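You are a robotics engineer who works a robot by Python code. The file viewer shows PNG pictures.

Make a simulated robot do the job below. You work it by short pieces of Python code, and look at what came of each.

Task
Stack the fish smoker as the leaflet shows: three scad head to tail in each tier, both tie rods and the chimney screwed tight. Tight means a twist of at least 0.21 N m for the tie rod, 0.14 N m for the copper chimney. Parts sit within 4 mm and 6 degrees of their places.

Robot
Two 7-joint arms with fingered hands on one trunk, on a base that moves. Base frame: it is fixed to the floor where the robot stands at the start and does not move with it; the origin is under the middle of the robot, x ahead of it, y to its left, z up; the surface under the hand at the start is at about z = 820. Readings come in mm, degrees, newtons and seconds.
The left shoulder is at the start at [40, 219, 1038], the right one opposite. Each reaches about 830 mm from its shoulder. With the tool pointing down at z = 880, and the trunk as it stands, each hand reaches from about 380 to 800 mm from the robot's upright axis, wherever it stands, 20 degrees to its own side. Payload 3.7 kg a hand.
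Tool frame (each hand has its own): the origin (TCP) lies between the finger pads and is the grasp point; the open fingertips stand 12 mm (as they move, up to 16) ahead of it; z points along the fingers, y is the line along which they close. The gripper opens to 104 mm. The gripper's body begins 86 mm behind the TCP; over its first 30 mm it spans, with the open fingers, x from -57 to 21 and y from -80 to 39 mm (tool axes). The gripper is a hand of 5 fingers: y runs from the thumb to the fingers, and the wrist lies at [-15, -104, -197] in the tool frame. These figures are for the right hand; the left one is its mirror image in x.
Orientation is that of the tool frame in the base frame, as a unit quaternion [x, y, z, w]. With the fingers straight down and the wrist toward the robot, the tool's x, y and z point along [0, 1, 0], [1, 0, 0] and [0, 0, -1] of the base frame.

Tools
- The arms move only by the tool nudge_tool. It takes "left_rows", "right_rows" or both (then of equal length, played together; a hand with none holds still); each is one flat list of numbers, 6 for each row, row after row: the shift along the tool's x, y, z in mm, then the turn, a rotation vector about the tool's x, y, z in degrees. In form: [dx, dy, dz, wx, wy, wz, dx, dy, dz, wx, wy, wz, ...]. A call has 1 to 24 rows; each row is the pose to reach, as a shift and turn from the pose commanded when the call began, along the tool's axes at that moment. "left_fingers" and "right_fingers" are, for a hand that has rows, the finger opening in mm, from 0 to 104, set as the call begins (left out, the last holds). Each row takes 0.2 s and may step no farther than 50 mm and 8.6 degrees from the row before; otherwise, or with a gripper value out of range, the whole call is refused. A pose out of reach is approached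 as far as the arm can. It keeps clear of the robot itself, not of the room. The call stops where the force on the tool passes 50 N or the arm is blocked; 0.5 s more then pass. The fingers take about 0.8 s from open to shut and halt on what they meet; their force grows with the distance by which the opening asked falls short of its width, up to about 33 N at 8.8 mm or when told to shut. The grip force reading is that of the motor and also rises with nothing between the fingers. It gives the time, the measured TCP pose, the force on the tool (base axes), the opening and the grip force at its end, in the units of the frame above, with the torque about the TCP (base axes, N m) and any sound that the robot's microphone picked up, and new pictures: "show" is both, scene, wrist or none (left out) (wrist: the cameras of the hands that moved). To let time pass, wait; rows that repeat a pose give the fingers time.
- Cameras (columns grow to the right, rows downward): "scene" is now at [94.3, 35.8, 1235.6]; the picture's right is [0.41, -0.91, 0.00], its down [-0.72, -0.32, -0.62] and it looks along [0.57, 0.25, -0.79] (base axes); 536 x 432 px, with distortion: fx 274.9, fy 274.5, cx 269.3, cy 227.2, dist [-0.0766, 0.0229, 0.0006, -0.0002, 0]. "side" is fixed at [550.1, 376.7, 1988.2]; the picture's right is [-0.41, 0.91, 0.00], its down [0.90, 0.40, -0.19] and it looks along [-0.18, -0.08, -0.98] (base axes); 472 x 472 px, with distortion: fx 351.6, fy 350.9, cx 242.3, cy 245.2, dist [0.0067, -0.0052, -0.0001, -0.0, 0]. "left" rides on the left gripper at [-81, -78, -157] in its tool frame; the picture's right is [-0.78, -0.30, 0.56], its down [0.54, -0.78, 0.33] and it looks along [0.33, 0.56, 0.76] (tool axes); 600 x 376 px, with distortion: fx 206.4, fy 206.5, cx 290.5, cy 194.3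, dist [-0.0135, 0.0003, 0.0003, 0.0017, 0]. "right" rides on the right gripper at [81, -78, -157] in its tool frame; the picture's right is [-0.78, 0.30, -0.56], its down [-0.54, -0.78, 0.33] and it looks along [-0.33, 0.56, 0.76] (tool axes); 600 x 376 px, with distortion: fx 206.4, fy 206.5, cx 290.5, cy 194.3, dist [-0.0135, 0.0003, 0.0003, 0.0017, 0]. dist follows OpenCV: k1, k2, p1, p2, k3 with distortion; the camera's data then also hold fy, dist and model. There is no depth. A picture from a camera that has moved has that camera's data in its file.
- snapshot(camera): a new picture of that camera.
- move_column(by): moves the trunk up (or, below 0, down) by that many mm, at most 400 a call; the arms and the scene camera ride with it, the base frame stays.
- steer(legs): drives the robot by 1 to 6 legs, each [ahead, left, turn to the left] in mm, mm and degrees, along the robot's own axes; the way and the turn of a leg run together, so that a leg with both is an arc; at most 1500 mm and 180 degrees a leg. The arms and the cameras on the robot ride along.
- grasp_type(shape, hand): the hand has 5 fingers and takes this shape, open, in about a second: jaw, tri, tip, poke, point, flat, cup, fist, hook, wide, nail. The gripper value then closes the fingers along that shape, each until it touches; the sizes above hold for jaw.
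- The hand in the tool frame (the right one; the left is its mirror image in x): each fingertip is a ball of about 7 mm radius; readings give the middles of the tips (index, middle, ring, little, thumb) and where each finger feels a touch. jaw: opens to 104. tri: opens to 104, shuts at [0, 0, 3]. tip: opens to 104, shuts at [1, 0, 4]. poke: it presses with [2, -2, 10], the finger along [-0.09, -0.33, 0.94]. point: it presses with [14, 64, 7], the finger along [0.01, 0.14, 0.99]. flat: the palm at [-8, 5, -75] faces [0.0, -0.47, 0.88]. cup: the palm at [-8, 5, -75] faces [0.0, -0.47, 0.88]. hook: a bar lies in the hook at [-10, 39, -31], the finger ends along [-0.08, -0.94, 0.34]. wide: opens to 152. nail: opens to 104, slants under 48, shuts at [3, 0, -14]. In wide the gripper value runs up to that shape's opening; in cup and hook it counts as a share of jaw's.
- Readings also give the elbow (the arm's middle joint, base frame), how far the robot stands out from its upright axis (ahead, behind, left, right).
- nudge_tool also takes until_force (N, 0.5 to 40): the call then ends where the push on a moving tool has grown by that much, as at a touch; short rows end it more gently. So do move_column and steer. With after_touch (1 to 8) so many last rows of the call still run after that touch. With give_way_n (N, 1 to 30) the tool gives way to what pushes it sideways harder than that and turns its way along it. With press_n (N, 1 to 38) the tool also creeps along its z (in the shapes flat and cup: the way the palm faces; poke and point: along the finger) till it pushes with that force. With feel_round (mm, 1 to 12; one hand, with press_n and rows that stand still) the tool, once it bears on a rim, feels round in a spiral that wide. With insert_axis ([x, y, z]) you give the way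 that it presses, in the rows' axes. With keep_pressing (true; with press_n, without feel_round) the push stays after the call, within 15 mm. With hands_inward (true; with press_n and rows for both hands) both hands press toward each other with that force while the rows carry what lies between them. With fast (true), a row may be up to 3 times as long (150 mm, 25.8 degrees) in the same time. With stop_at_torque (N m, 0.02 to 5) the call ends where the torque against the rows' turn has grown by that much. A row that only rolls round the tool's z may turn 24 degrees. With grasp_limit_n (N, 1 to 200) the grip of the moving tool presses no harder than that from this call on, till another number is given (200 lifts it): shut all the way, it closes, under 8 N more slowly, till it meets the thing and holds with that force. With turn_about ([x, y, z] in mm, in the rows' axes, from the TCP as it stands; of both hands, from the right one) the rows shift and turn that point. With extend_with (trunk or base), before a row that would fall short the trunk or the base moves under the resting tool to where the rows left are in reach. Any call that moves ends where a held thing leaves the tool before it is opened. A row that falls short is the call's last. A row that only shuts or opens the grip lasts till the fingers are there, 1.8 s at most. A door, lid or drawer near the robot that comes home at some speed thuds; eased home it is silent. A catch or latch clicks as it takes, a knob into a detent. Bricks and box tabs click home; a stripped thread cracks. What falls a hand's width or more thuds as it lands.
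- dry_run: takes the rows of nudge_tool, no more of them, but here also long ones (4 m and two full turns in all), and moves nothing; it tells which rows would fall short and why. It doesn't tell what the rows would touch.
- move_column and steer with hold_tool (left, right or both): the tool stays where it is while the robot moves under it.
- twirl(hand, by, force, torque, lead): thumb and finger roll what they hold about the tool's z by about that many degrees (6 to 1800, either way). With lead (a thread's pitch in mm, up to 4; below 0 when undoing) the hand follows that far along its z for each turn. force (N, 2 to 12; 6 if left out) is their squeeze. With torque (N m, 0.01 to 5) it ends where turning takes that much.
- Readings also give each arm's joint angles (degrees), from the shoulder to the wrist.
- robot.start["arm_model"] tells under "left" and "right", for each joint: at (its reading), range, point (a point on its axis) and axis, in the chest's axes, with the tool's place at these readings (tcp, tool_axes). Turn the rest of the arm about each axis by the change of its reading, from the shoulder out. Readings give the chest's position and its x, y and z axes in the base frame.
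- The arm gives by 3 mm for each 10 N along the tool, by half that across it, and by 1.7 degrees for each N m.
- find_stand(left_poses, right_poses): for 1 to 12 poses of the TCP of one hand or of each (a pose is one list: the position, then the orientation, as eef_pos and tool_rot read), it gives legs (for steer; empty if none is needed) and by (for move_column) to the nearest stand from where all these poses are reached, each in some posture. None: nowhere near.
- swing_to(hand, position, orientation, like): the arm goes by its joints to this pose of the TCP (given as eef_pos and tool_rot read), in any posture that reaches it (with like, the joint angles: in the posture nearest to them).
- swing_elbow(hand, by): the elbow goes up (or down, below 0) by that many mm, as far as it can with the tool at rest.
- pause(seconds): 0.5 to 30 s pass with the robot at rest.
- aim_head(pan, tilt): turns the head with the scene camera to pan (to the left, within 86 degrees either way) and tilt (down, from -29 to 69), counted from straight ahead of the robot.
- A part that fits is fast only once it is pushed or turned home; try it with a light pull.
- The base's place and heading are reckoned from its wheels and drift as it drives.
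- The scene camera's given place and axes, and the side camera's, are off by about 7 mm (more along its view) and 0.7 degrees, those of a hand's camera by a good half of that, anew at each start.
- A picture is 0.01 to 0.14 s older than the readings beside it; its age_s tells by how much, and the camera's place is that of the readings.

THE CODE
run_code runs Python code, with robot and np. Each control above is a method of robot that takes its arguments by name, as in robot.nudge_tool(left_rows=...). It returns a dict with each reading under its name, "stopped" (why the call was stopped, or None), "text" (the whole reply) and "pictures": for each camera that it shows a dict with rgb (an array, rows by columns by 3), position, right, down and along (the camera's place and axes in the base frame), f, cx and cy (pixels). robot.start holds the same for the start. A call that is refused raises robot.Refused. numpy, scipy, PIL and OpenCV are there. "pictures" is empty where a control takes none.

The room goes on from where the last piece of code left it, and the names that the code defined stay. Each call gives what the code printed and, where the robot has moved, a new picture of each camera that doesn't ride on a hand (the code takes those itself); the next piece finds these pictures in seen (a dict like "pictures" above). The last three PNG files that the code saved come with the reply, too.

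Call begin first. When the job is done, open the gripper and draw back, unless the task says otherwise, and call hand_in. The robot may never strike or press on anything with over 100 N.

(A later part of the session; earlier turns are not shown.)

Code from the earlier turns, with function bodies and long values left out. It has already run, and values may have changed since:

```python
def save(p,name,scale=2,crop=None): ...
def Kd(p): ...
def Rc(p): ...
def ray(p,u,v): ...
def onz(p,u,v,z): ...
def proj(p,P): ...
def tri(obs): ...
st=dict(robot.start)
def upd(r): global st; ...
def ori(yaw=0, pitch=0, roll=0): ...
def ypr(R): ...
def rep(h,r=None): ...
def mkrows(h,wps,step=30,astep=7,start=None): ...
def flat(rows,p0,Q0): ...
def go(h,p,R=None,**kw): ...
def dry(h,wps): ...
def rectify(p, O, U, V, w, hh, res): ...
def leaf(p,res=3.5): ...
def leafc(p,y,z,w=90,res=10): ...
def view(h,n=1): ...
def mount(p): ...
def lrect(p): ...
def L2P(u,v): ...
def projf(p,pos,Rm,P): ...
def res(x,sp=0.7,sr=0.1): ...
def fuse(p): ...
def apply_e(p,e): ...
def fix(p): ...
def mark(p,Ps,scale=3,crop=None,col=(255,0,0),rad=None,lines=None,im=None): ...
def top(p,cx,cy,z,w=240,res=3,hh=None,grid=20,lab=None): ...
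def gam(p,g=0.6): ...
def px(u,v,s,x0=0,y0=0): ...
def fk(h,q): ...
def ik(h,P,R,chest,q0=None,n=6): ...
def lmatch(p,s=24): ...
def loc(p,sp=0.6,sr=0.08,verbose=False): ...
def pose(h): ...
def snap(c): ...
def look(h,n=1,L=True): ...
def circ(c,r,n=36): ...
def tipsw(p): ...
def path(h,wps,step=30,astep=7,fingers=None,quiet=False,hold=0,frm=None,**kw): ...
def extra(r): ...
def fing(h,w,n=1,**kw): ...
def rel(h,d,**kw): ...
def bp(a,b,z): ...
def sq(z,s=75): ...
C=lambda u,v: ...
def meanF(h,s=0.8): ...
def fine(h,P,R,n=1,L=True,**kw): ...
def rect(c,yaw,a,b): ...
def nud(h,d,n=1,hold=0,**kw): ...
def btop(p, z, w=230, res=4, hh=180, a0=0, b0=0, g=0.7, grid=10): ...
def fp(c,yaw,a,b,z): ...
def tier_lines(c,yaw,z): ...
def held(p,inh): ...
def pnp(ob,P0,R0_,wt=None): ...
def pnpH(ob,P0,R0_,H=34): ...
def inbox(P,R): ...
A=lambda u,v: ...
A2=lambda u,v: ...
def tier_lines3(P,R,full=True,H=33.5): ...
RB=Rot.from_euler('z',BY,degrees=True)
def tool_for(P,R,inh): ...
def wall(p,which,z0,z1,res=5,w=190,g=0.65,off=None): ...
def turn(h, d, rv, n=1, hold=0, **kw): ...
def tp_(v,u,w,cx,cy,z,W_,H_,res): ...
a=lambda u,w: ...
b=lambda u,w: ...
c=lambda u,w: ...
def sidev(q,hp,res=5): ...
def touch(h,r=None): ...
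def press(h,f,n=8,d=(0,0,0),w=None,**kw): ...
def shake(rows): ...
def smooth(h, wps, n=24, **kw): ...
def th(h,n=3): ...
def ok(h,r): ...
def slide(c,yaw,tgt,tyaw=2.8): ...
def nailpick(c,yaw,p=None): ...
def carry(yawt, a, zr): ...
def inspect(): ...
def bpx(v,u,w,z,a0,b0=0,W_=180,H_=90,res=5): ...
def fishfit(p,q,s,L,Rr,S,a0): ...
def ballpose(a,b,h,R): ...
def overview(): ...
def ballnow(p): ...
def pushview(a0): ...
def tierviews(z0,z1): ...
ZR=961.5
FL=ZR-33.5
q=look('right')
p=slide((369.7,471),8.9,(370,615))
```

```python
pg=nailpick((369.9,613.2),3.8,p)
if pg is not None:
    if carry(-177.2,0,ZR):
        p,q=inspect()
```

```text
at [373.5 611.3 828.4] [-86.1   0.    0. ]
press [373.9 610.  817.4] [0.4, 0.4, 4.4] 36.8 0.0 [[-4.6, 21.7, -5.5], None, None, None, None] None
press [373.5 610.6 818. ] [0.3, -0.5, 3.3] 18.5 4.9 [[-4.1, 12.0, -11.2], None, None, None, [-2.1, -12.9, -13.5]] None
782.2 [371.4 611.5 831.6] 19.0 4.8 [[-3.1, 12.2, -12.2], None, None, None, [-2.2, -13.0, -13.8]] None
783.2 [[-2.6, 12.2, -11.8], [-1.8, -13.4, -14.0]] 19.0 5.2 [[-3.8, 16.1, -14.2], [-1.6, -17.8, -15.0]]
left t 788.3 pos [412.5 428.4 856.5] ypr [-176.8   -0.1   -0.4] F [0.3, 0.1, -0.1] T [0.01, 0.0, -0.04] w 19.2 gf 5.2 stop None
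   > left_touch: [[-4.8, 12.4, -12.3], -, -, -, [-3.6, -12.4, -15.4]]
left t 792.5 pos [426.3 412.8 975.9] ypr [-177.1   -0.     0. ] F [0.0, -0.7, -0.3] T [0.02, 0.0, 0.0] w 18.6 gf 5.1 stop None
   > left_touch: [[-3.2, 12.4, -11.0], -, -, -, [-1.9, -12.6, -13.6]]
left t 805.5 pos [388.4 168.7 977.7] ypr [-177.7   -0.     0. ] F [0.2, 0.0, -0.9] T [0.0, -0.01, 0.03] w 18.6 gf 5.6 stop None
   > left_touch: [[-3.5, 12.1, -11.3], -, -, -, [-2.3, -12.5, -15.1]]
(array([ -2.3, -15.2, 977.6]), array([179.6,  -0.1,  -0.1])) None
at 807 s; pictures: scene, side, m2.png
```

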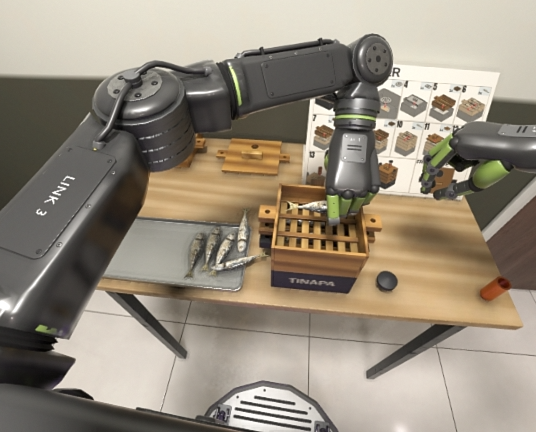

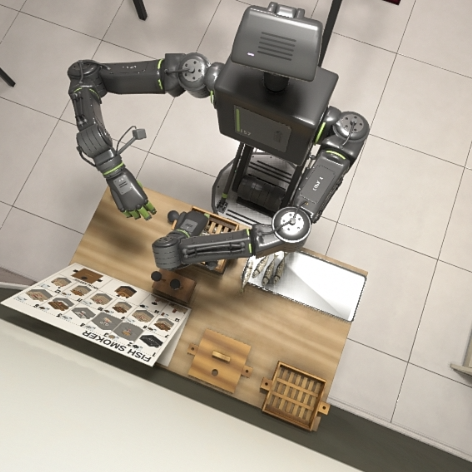

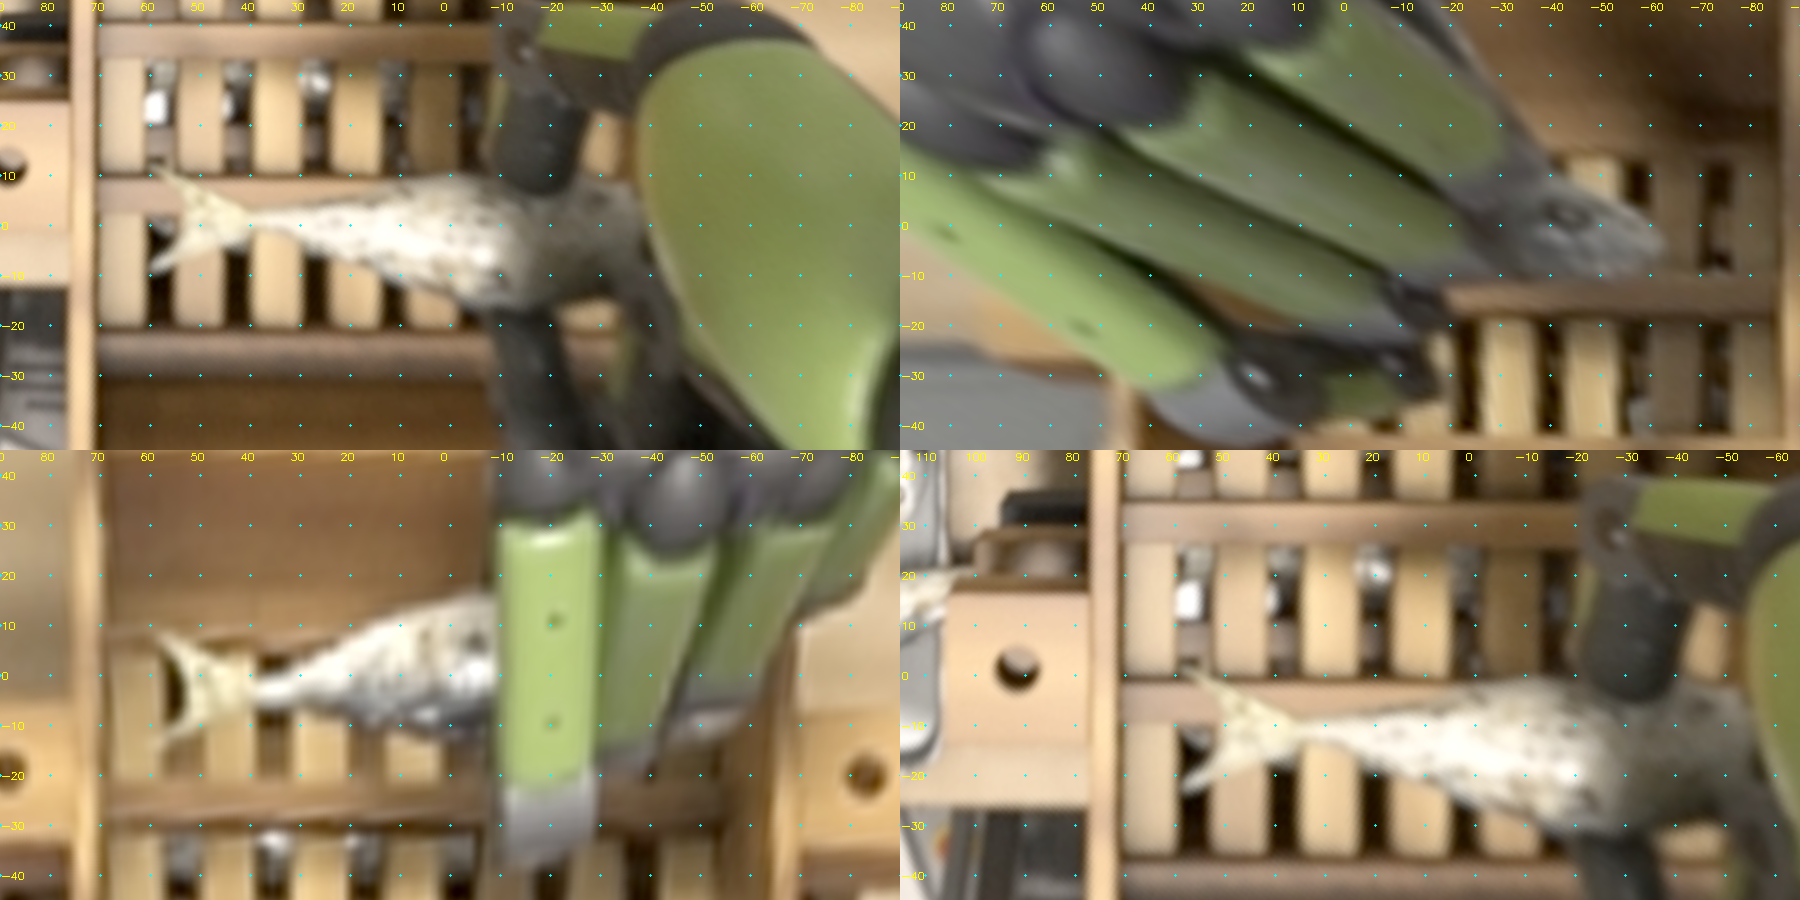

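```python
s=loc(fix(snap('scene')),3,0.3)
ctr,fy=fishfit(p,q,s,(250,221),None,(252,692),0)
print(q.get('e'),s.get('e'))
```

```text
807.5 [[-2.9, 11.9, -12.0], [-1.3, -13.2, -15.1]] 18.6 5.0 [[-3.8, 16.1, -14.2], [-2.1, -17.6, -14.6]]
ped [ -0.7  39.4 982.6] [0. 0.] grip [ -1.7 -13.1 991.1] len 52.545692465569346 yaw -1.0782484946526298 centre [ -1.4  -0.6 989.1]
[ 0.4  0.3  0.   0.1 -0.   0. ] [ 0.8 -0.5  1.8  0.   0.1  0. ]
at 808 s; pictures: scene, side
```

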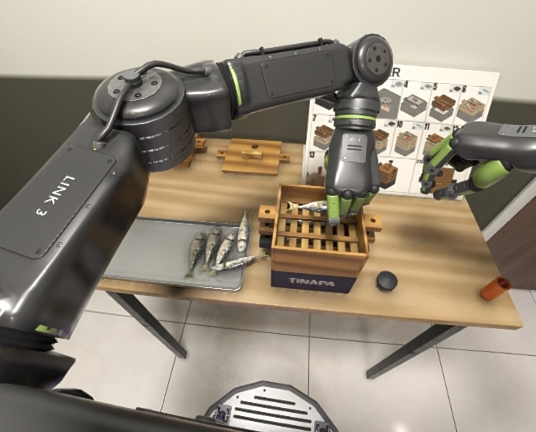

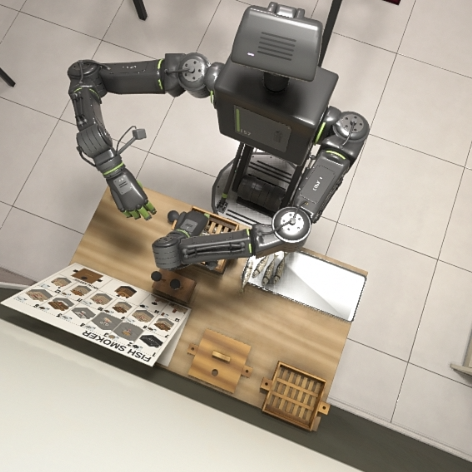

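```python
r=turn('left',RB.apply([2.0,-0.3,0]),[0,0,1.5],1,1)
r=nud('left',[0,0,-54],18,0,until_force=1.5);rep('left');print(r.get('left_touch'))
p=look('left');print(inbox(p['tp'],p['tR'])[0])
save(btop(p,FL+4,w=180,res=6,hh=100),'m2.png',1)
```

```text
> stopped in row 18 (left hand): the force on the tool changed by as much as was asked; the commanded pose now lies on the row's line, as far along as the tool go
left t 812.4 pos [390.9 168.8 925.6] ypr [-176.2    0.2   -0. ] F [0.2, 0.9, -0.5] T [0.02, 0.02, 0.03] w 19.1 gf 5.1 stop stopped in row 18 (left hand): the force on the tool changed by as much as was asked; the commanded pose now lies on the row's line, as far along as the tool got
[[-2.1, 12.1, -12.4], None, None, None, [-2.0, -13.1, -14.8]]
[ -0.6 -14.8 926.1]
at 813 s; pictures: scene, side, m2.png
```

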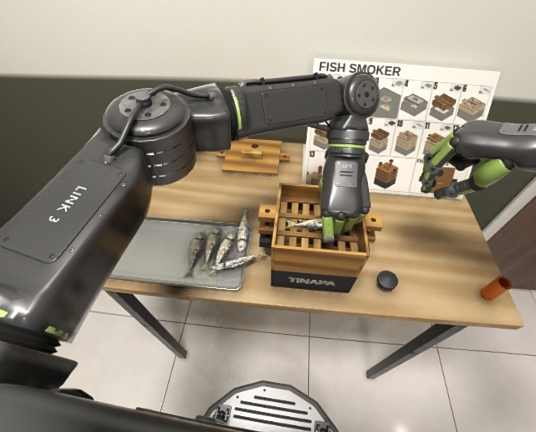

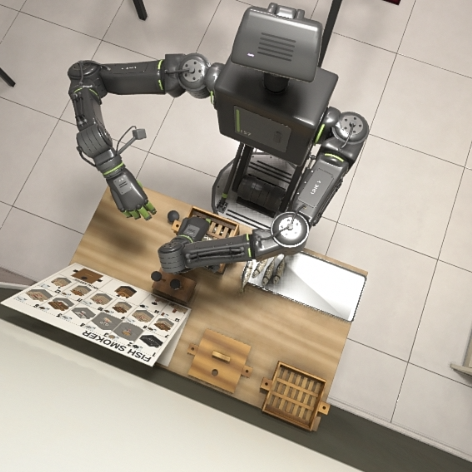

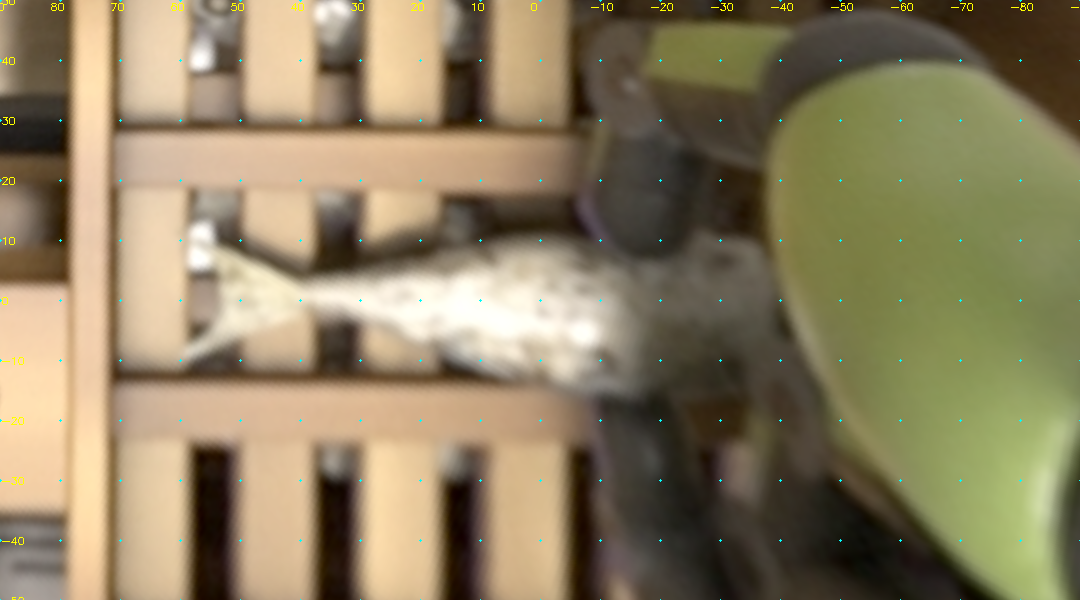

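```python
nud('left',RB.apply([1.0,0,0])+[0,0,1.0],1,1)
r=upd(robot.nudge_tool(left_rows=[0.]*18,left_fingers=34));print(r.get('left_touch'),st['left_wrist_force'],st['left_gripper_width'],r.get('heard'))
nud('left',[0,0,55],6,1)
nud('left',RB.apply([-10,-40,0])+[0,0,20],3,1)
p=look('left');save(btop(p,FL+4,w=180,res=6,hh=100),'m2.png',1)
```

```text
None [-0.3, 1.0, 0.6] 34.3 None
at 819 s; pictures: scene, side, m2.png
```

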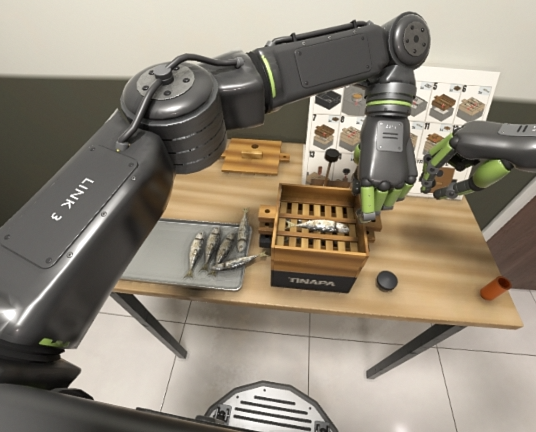

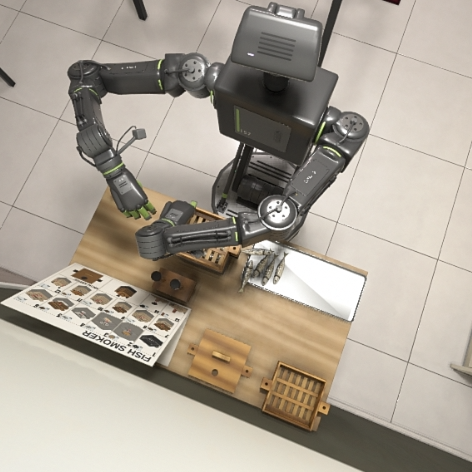

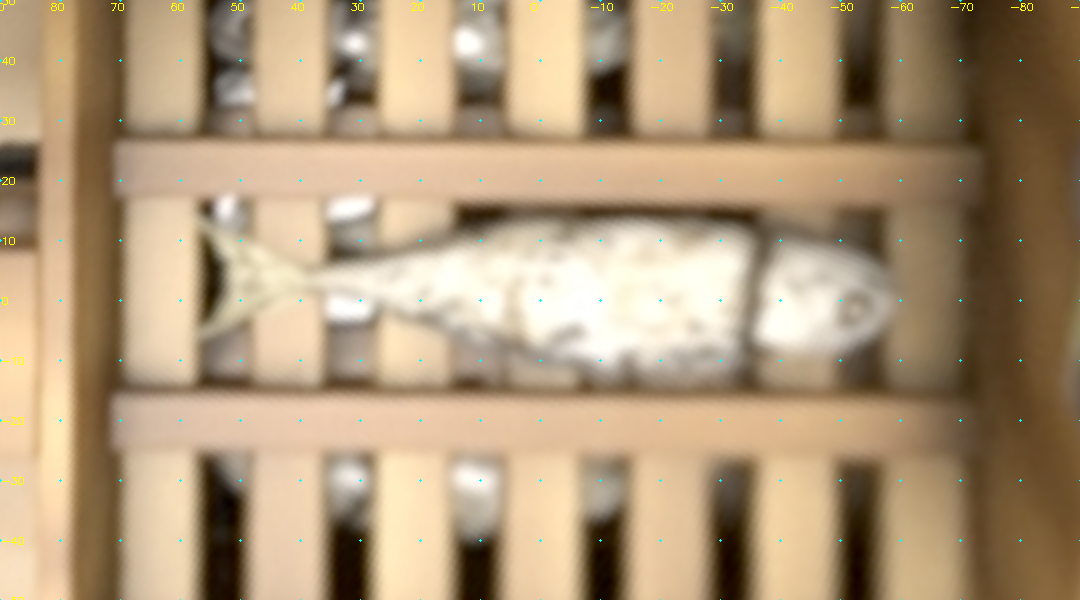

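```python
def totray(y):
    smooth('left',[([410,400,ZR+40],ori((ypr(pose('left')[1])[0]-87)/2,0)),([400,y,900],ori(-87,0))],n=18)
    p=look('left');save(top(p,385,400,828,240,5,hh=220,grid=10),'m2.png',1);return p
p=totray(420)
```

```text
Traceback (most recent call last):
  File "code117", line 4, in <module>
    p=totray(420)
  File "code117", line 2, in totray
    smooth('left',[([410,400,ZR+40],ori((ypr(pose('left')[1])[0]-87)/2,0)),([400,y,900],ori(-87,0))],n=18)
    ~~~~~~^^^^^^^^^^^^^^^^^^^^^^^^^^^^^^^^^^^^^^^^^^^^^^^^^^^^^^^^^^^^^^^^^^^^^^^^^^^^^^^^^^^^^^^^^^^^^^^^
  File "code67", line 8, in smooth
    r=upd(robot.nudge_tool(**{h+'_rows':flat(rows,p0,Q0)},**kw));rep(h);extra(r);return r
          ~~~~~~~~~~~~~~~~^^^^^^^^^^^^^^^^^^^^^^^^^^^^^^^^^^^^^
Refused: row 14 steps farther than a row can; nothing moved
at 819 s; pictures: scene, side
```

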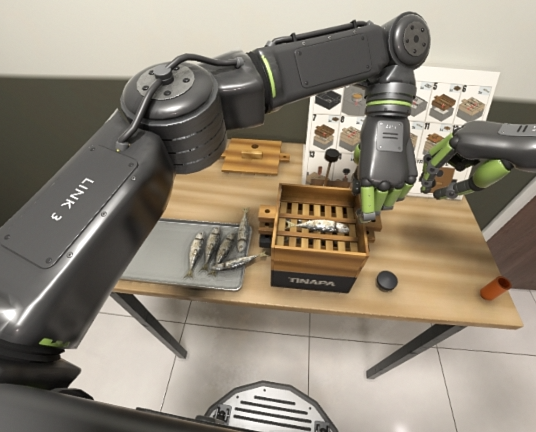

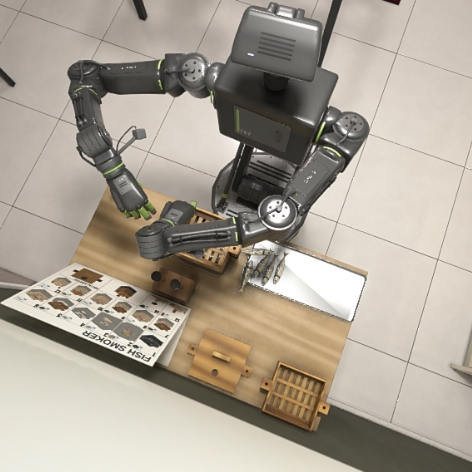

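```python
def totray(y):
    y0=ypr(pose('left')[1])[0]; y0=y0-360 if y0>90 else y0
    path('left',[([410,400,ZR+40],ori((y0-87)/2,0)),([400,y,900],ori(-87,0))],step=25,astep=6,hold=1)
    p=look('left');save(top(p,385,400,828,240,5,hh=220,grid=10),'m2.png',1);return p
p=totray(420)
```

```text
left t 823.6 pos [401.7 420.2 896.9] ypr [-86.8   0.1  -0.1] F [0.1, 1.1, -0.2] T [-0.02, 0.0, -0.01] w 34.3 gf 0.1 stop None
at 824 s; pictures: scene, side, m2.png
```

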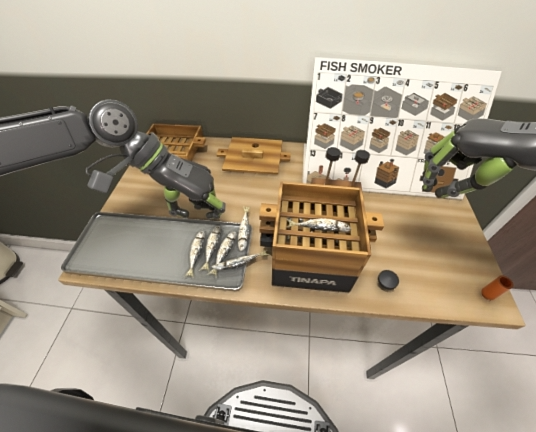

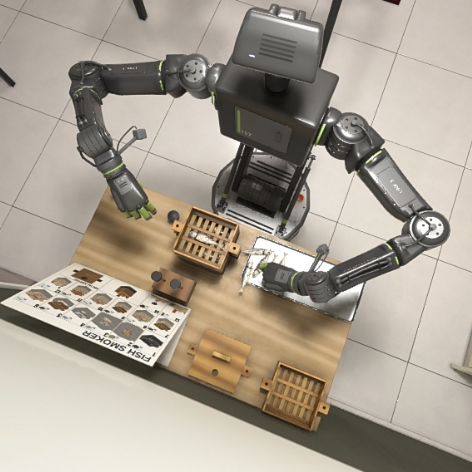

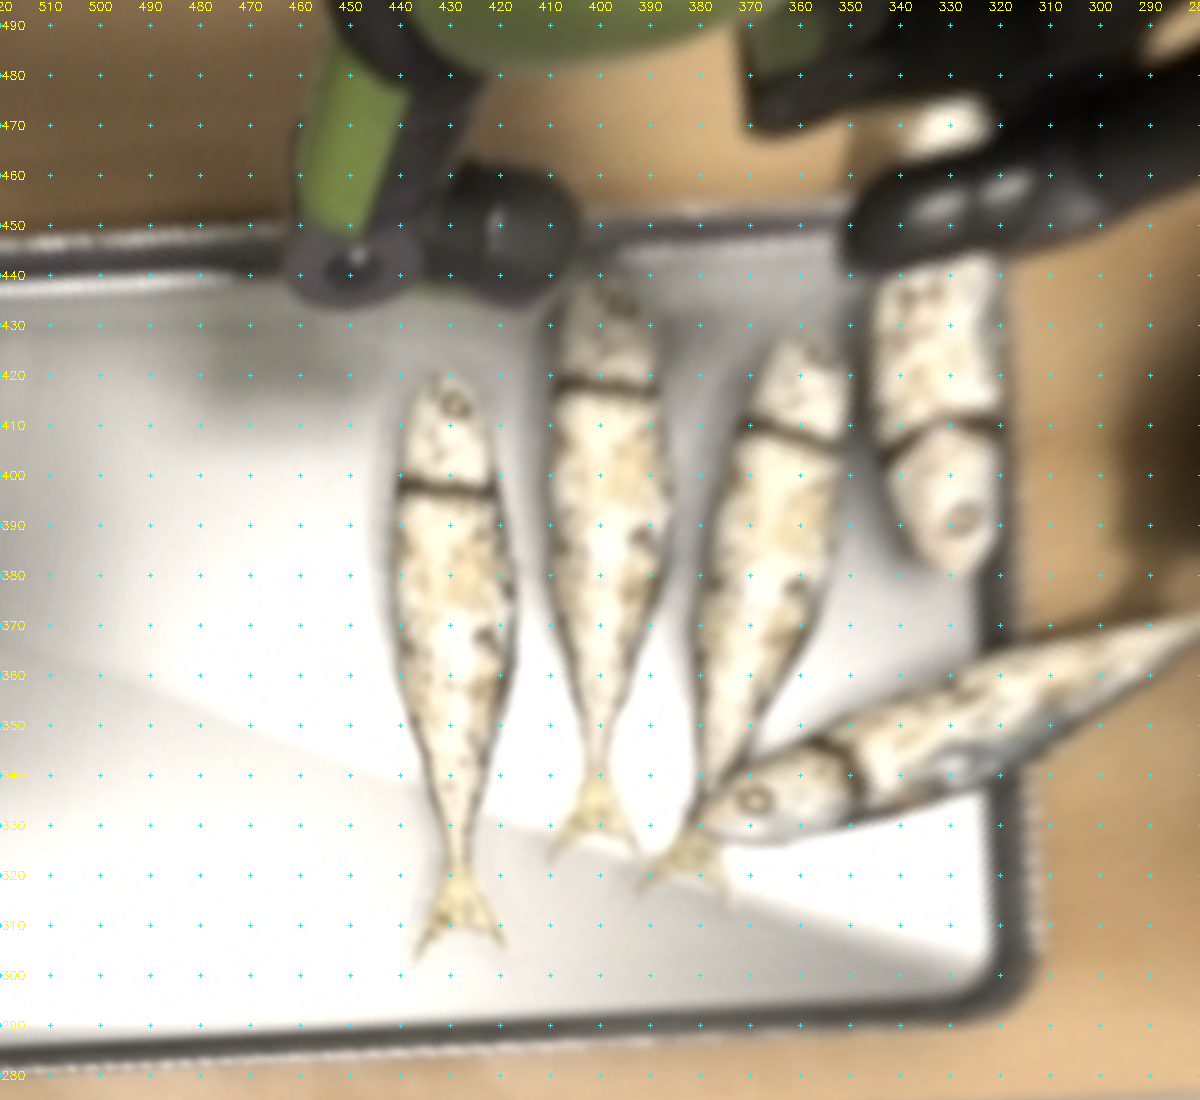

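```python
p=slide((359,431.3),2.2,(358,612))
```

```text
at [358.1 432.5 844.9] [-87.7  -0.    0.1]
press [358.3 431.6 839.8] [-0.1, 0.1, 2.9] 27.5 0.1 [None, [11.3, 25.7, 7.9], None, None, None] None
16.9 [[-7.3, 6.2, 8.9], None, None, None, [0.9, -13.8, 8.2]]
at 843 s; pictures: scene, side, m2.png
```

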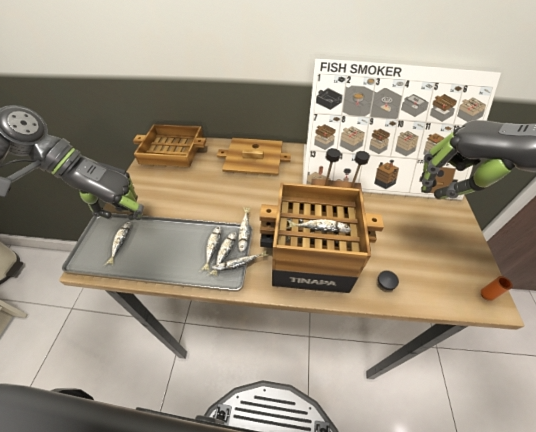

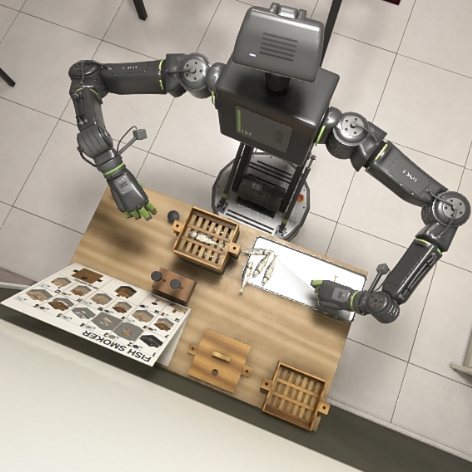

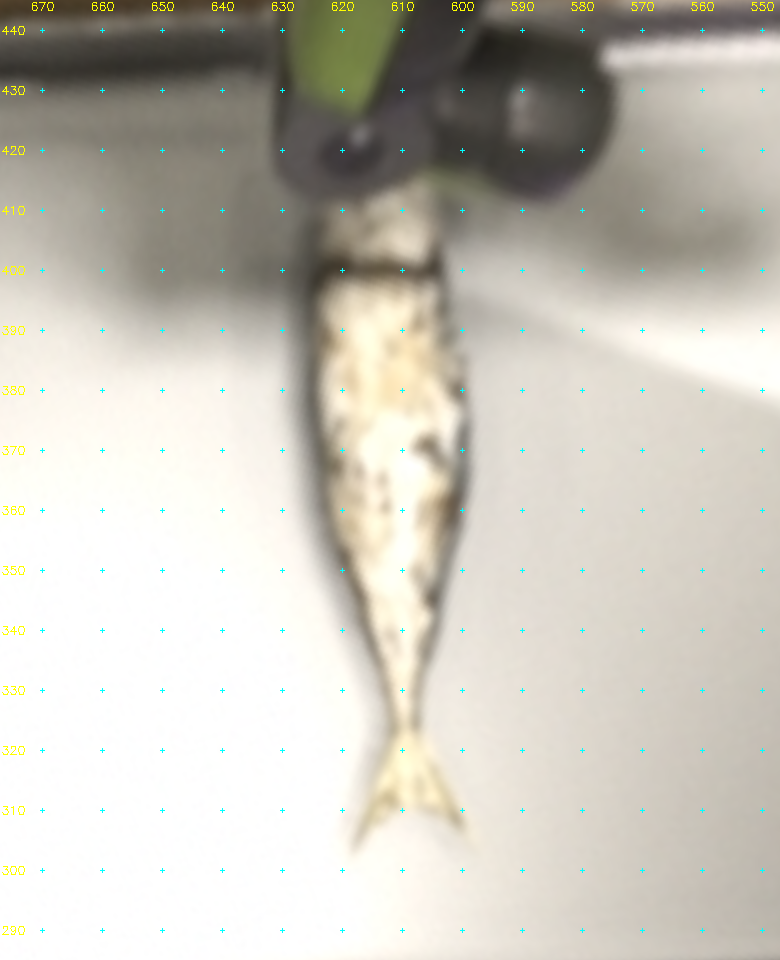

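```python
pg=nailpick((374.4,612.3),3.1,p)
if pg is not None:
    if carry(2.8,42,ZR):
        p,q=inspect()
```

```text
at [377.3 611.4 828. ] [-86.8   0.3  -0.1]
press [377.2 610.5 815.8] [-0.8, -0.5, 2.8] 38.0 0.0 [[-5.1, 22.4, -6.5], None, None, None, None] None
press [376.6 611.7 816.6] [-0.1, 1.2, 3.4] 19.8 4.7 [[-3.5, 9.8, -10.9], None, None, None, [-1.4, -16.7, -14.9]] None
855.8 [376.6 611.3 832. ] 19.1 4.8 [[-3.1, 8.1, -11.1], None, None, None, [-2.2, -17.1, -14.2]] None
856.8 [[-3.0, 8.1, -12.0], [-1.8, -16.2, -15.0]] 19.1 5.0 [[-2.8, 11.7, -13.1], [-2.5, -22.3, -15.3]]
left t 862.5 pos [409.6 429.1 856.1] ypr [2.4 0.  0.5] F [0.5, -0.2, 0.0] T [0.01, 0.01, -0.03] w 19.1 gf 5.4 stop None
   > left_touch: [[-3.0, 8.0, -12.3], -, -, -, [-1.8, -16.1, -14.5]]
left t 866.2 pos [424.1 411.9 973.9] ypr [ 2.9  0.1 -0.1] F [0.1, -1.0, 0.1] T [0.0, 0.0, 0.02] w 18.5 gf 5.4 stop None
   > left_touch: [[-4.3, 7.4, -11.8], -, -, -, [-1.8, -17.0, -13.9]]
left t 876.2 pos [432.5 198.7 977.8] ypr [ 2.9  0.2 -0. ] F [0.4, 0.4, -1.0] T [0.0, 0.02, 0.01] w 18.4 gf 5.4 stop None
   > left_touch: [[-2.7, 8.3, -11.8], -, -, -, [-1.4, -15.1, -15.1]]
(array([ 43.3,  13.7, 977.7]), array([ 0.2,  0. , -0. ])) [ 0.5  0.4 -0.7  0.   0.   0.1]
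at 877 s; pictures: scene, side, m2.png
```

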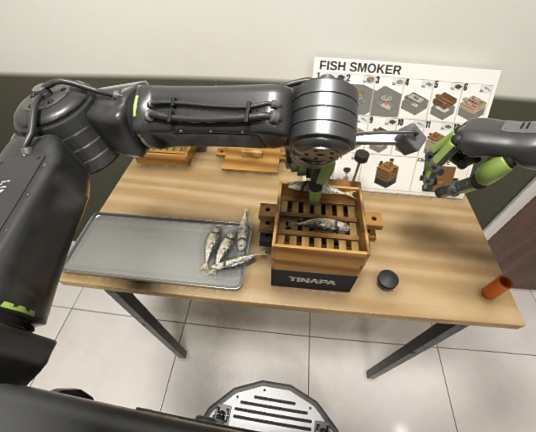

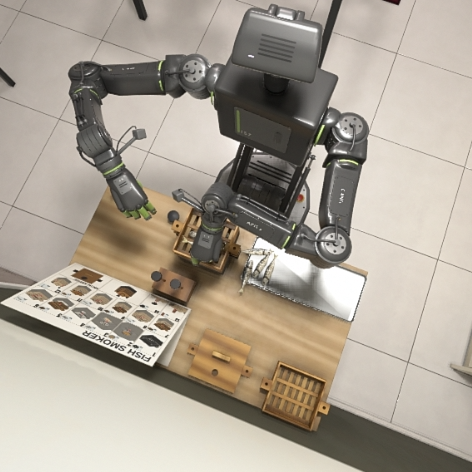

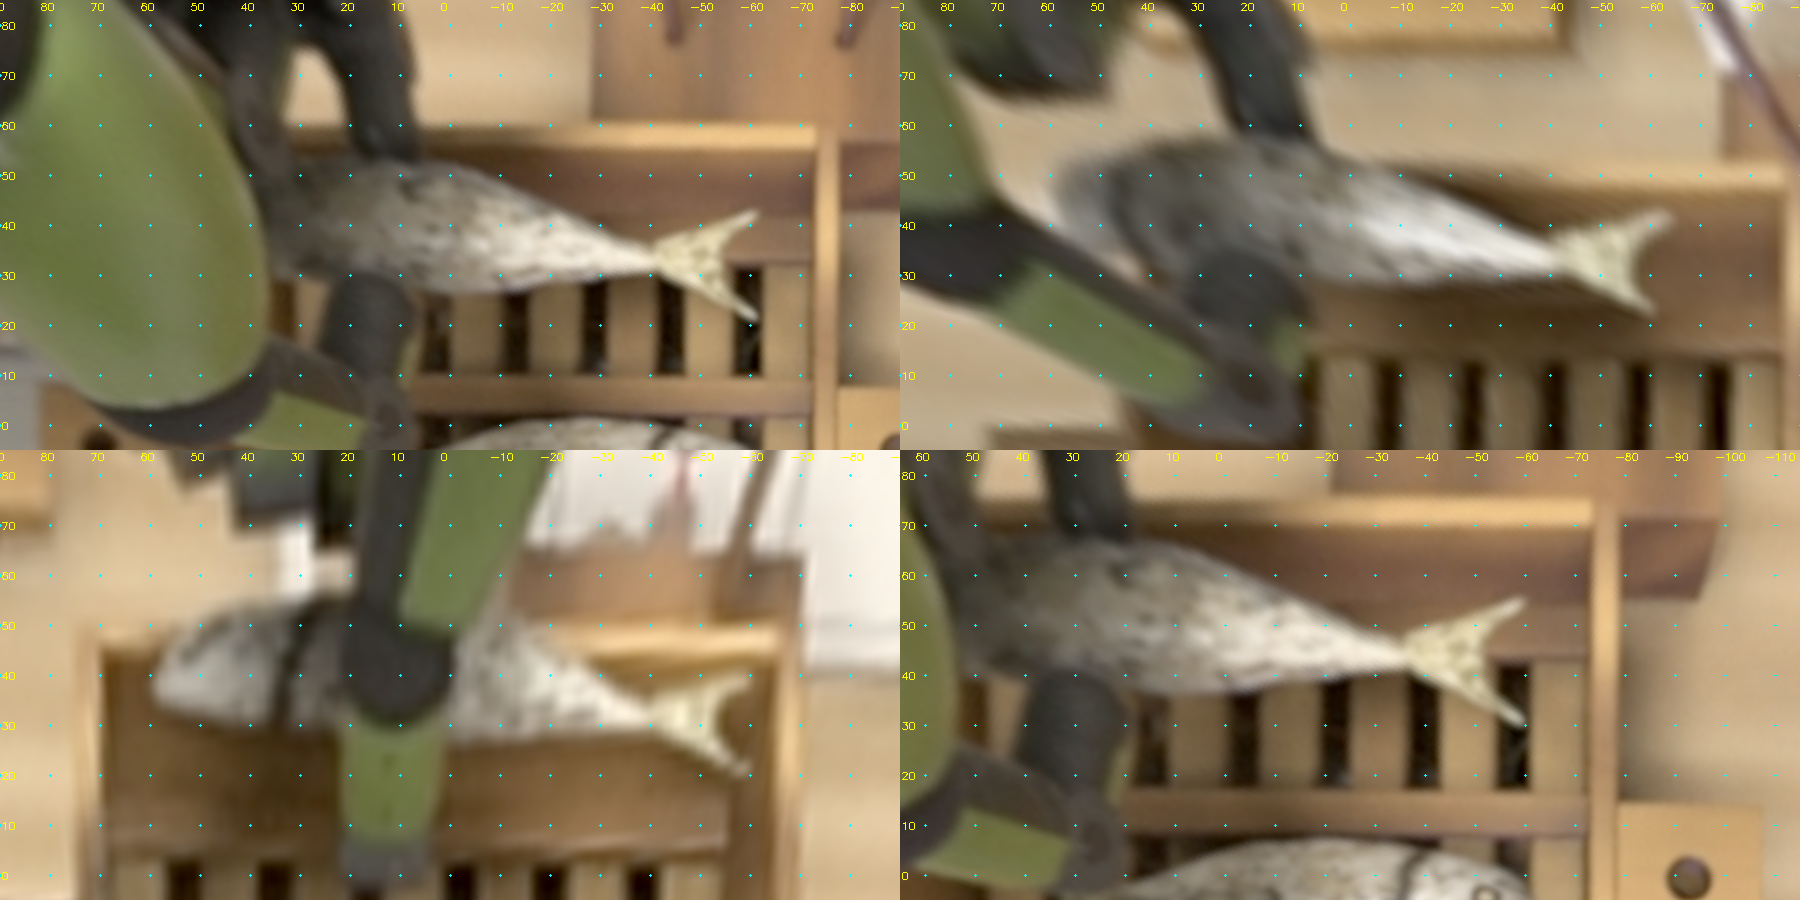

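```python
s=loc(fix(snap('scene')),3,0.3)
ctr,fy=fishfit(p,q,s,(652,261),(1552,260),(648,716),40)
z=p['tp'][2]+8
X,e=tri([bpx(q,1058-900,200,z,40),bpx(s,153,688-450,z,40)]);print('nose',inbox(X,RB)[0],e)
```

```text
878.2 [[-3.0, 7.4, -12.1], [-1.2, -16.1, -15.0]] 18.4 4.8 [[-2.1, 12.1, -13.2], [-1.1, -22.0, -15.1]]
ped [ 33.2 -40.  984.8] [0.2 0.4 0.4] grip [ 39.   11.7 991.3] len 52.009094756978776 yaw -6.344877319973159 centre [ 37.7  -0.3 989.8]
nose [ 44.1  59.6 982.9] [2.6 2.6]
at 878 s; pictures: scene, side
```

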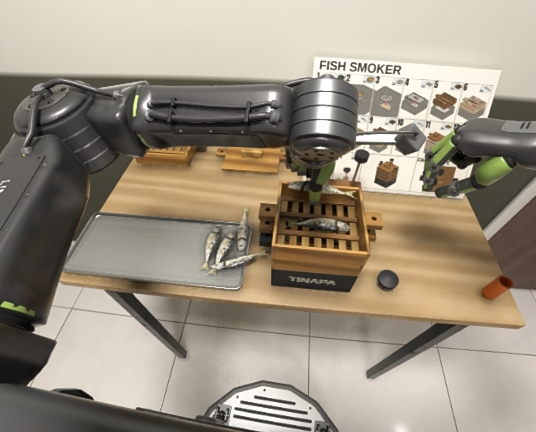

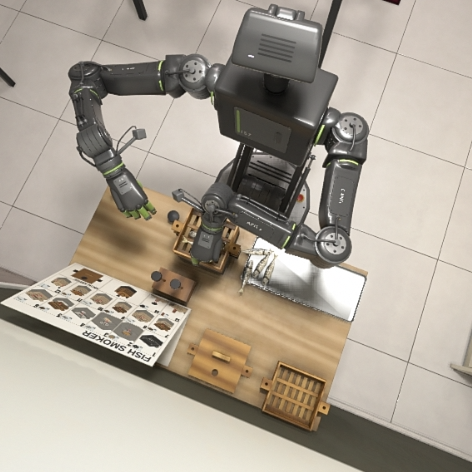

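```python
def dropfish(da,db,dyaw):
    r=turn('left',RB.apply([da,db,0]),[0,0,dyaw],2,1)
    r=nud('left',[0,0,-36],15,0,until_force=1.5);print(r.get('left_touch'))
    print(inbox(*pose('left')))
    if pose('left')[0][2]<ZR+2:
        nud('left',[0,0,2.0])
        r=upd(robot.nudge_tool(left_rows=[0.]*18,left_fingers=32));print(r.get('left_touch'),st['left_wrist_force'],st['left_gripper_width'],r.get('heard'))
        nud('left',[0,0,35],4,1)
        return overview()
p=dropfish(5.3,0.5,4.0)
```

```text
> stopped in row 11 (left hand): the force on the tool changed by as much as was asked; the commanded pose now lies on the row's line, as far along as the tool go
[[-3.6, 9.1, -12.2], None, None, None, [-0.9, -17.2, -14.3]]
(array([ 49.4,  14.8, 955. ]), array([ 94. ,   0.2, 179.5]))
[[-5.0, 20.9, -6.0], None, None, None, None] [-0.4, 0.2, 0.1] 32.0 None
left t 889.0 pos [ 406.7  242.1 1013.4] ypr [ 2.9 -0.1  0.1] F [0.1, 0.2, 0.2] T [0.04, 0.02, 0.02] w 31.7 gf 0.1 stop None
at 890 s; pictures: scene, side, m2.png
```

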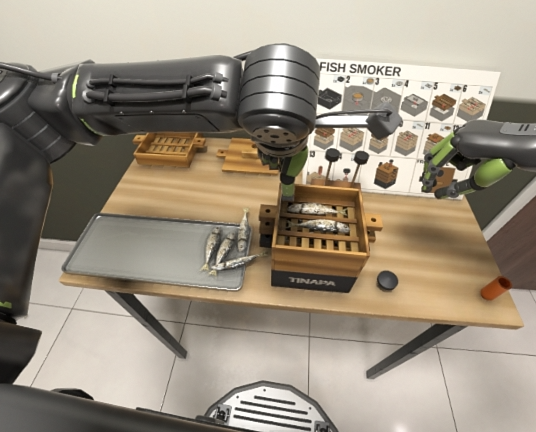

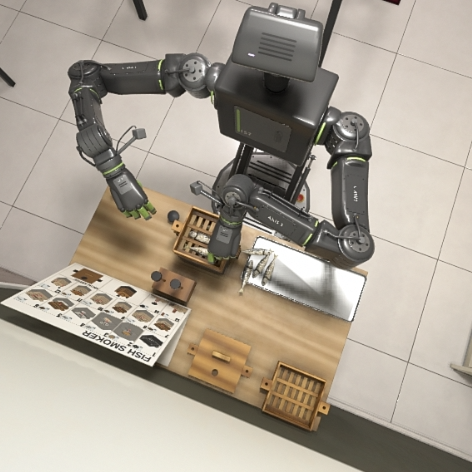

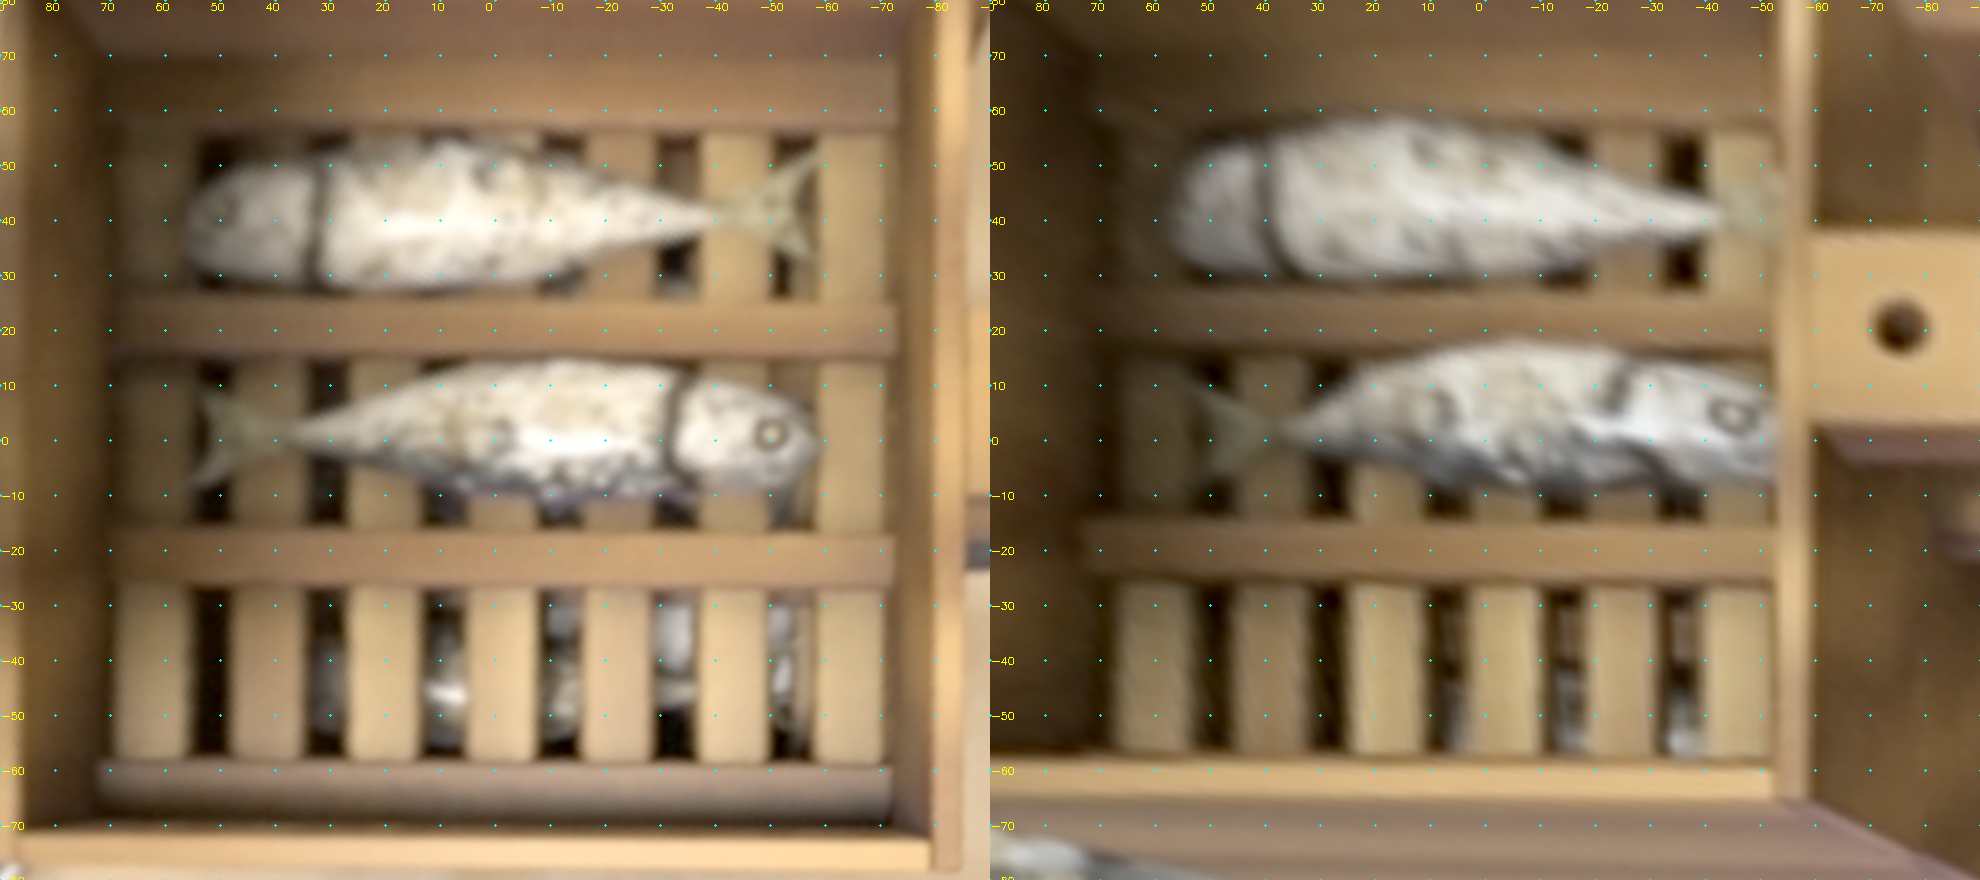

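```python
p=totray(420)
```

```text
left t 893.7 pos [399.8 420.3 900. ] ypr [-86.9   0.2  -0.1] F [0.7, 0.1, 0.2] T [0.02, 0.0, 0.01] w 31.7 gf 0.0 stop None
at 894 s; pictures: scene, side, m2.png
```

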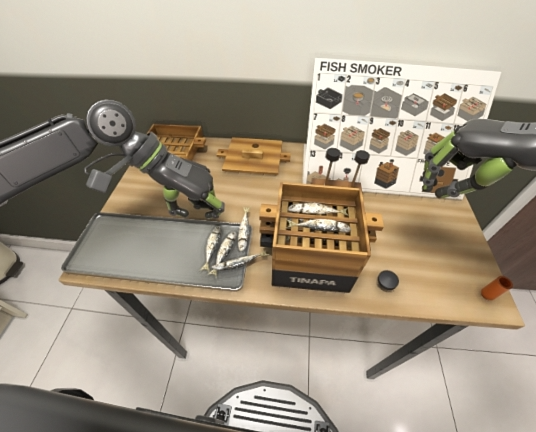

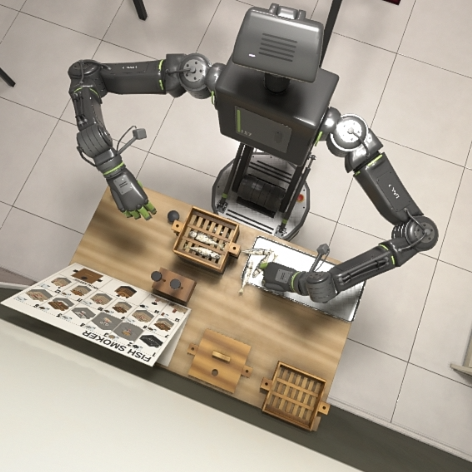

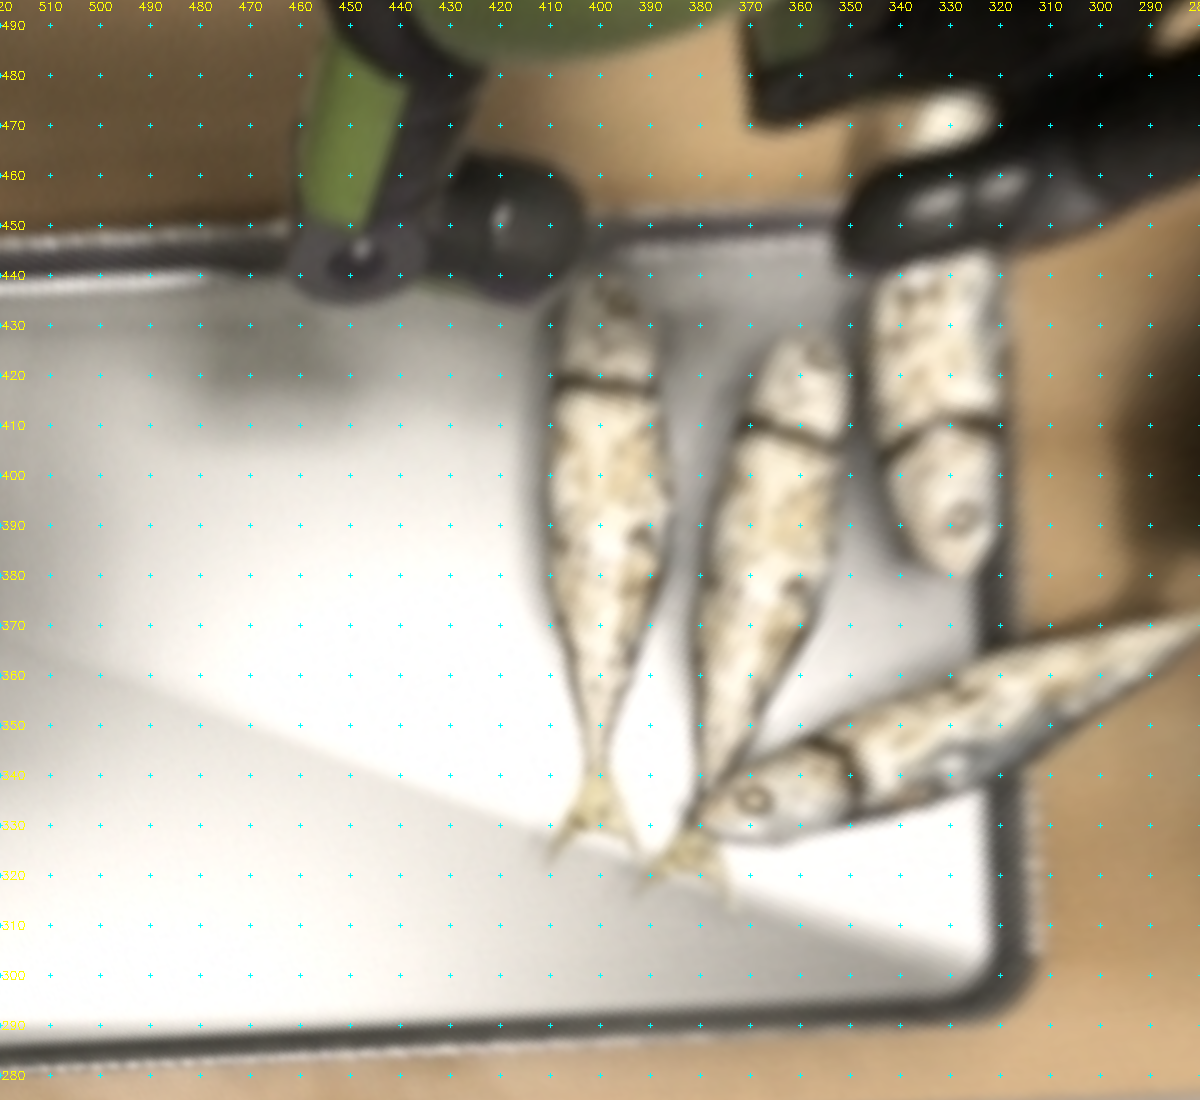

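```python
p=slide((403,401),-0.8,(381,612))
```

```text
at [402.8 402.  845. ] [-90.9   0.    0. ]
press [401.9 403.2 838.8] [0.8, -1.3, 0.4] 29.2 0.1 [[-12.2, 23.6, 7.0], None, None, None, None] None
16.9 [[-8.5, 8.4, 6.8], [8.2, 7.3, 7.2], None, None, [-1.1, -11.9, 5.6]]
at 914 s; pictures: scene, side, m2.png
```

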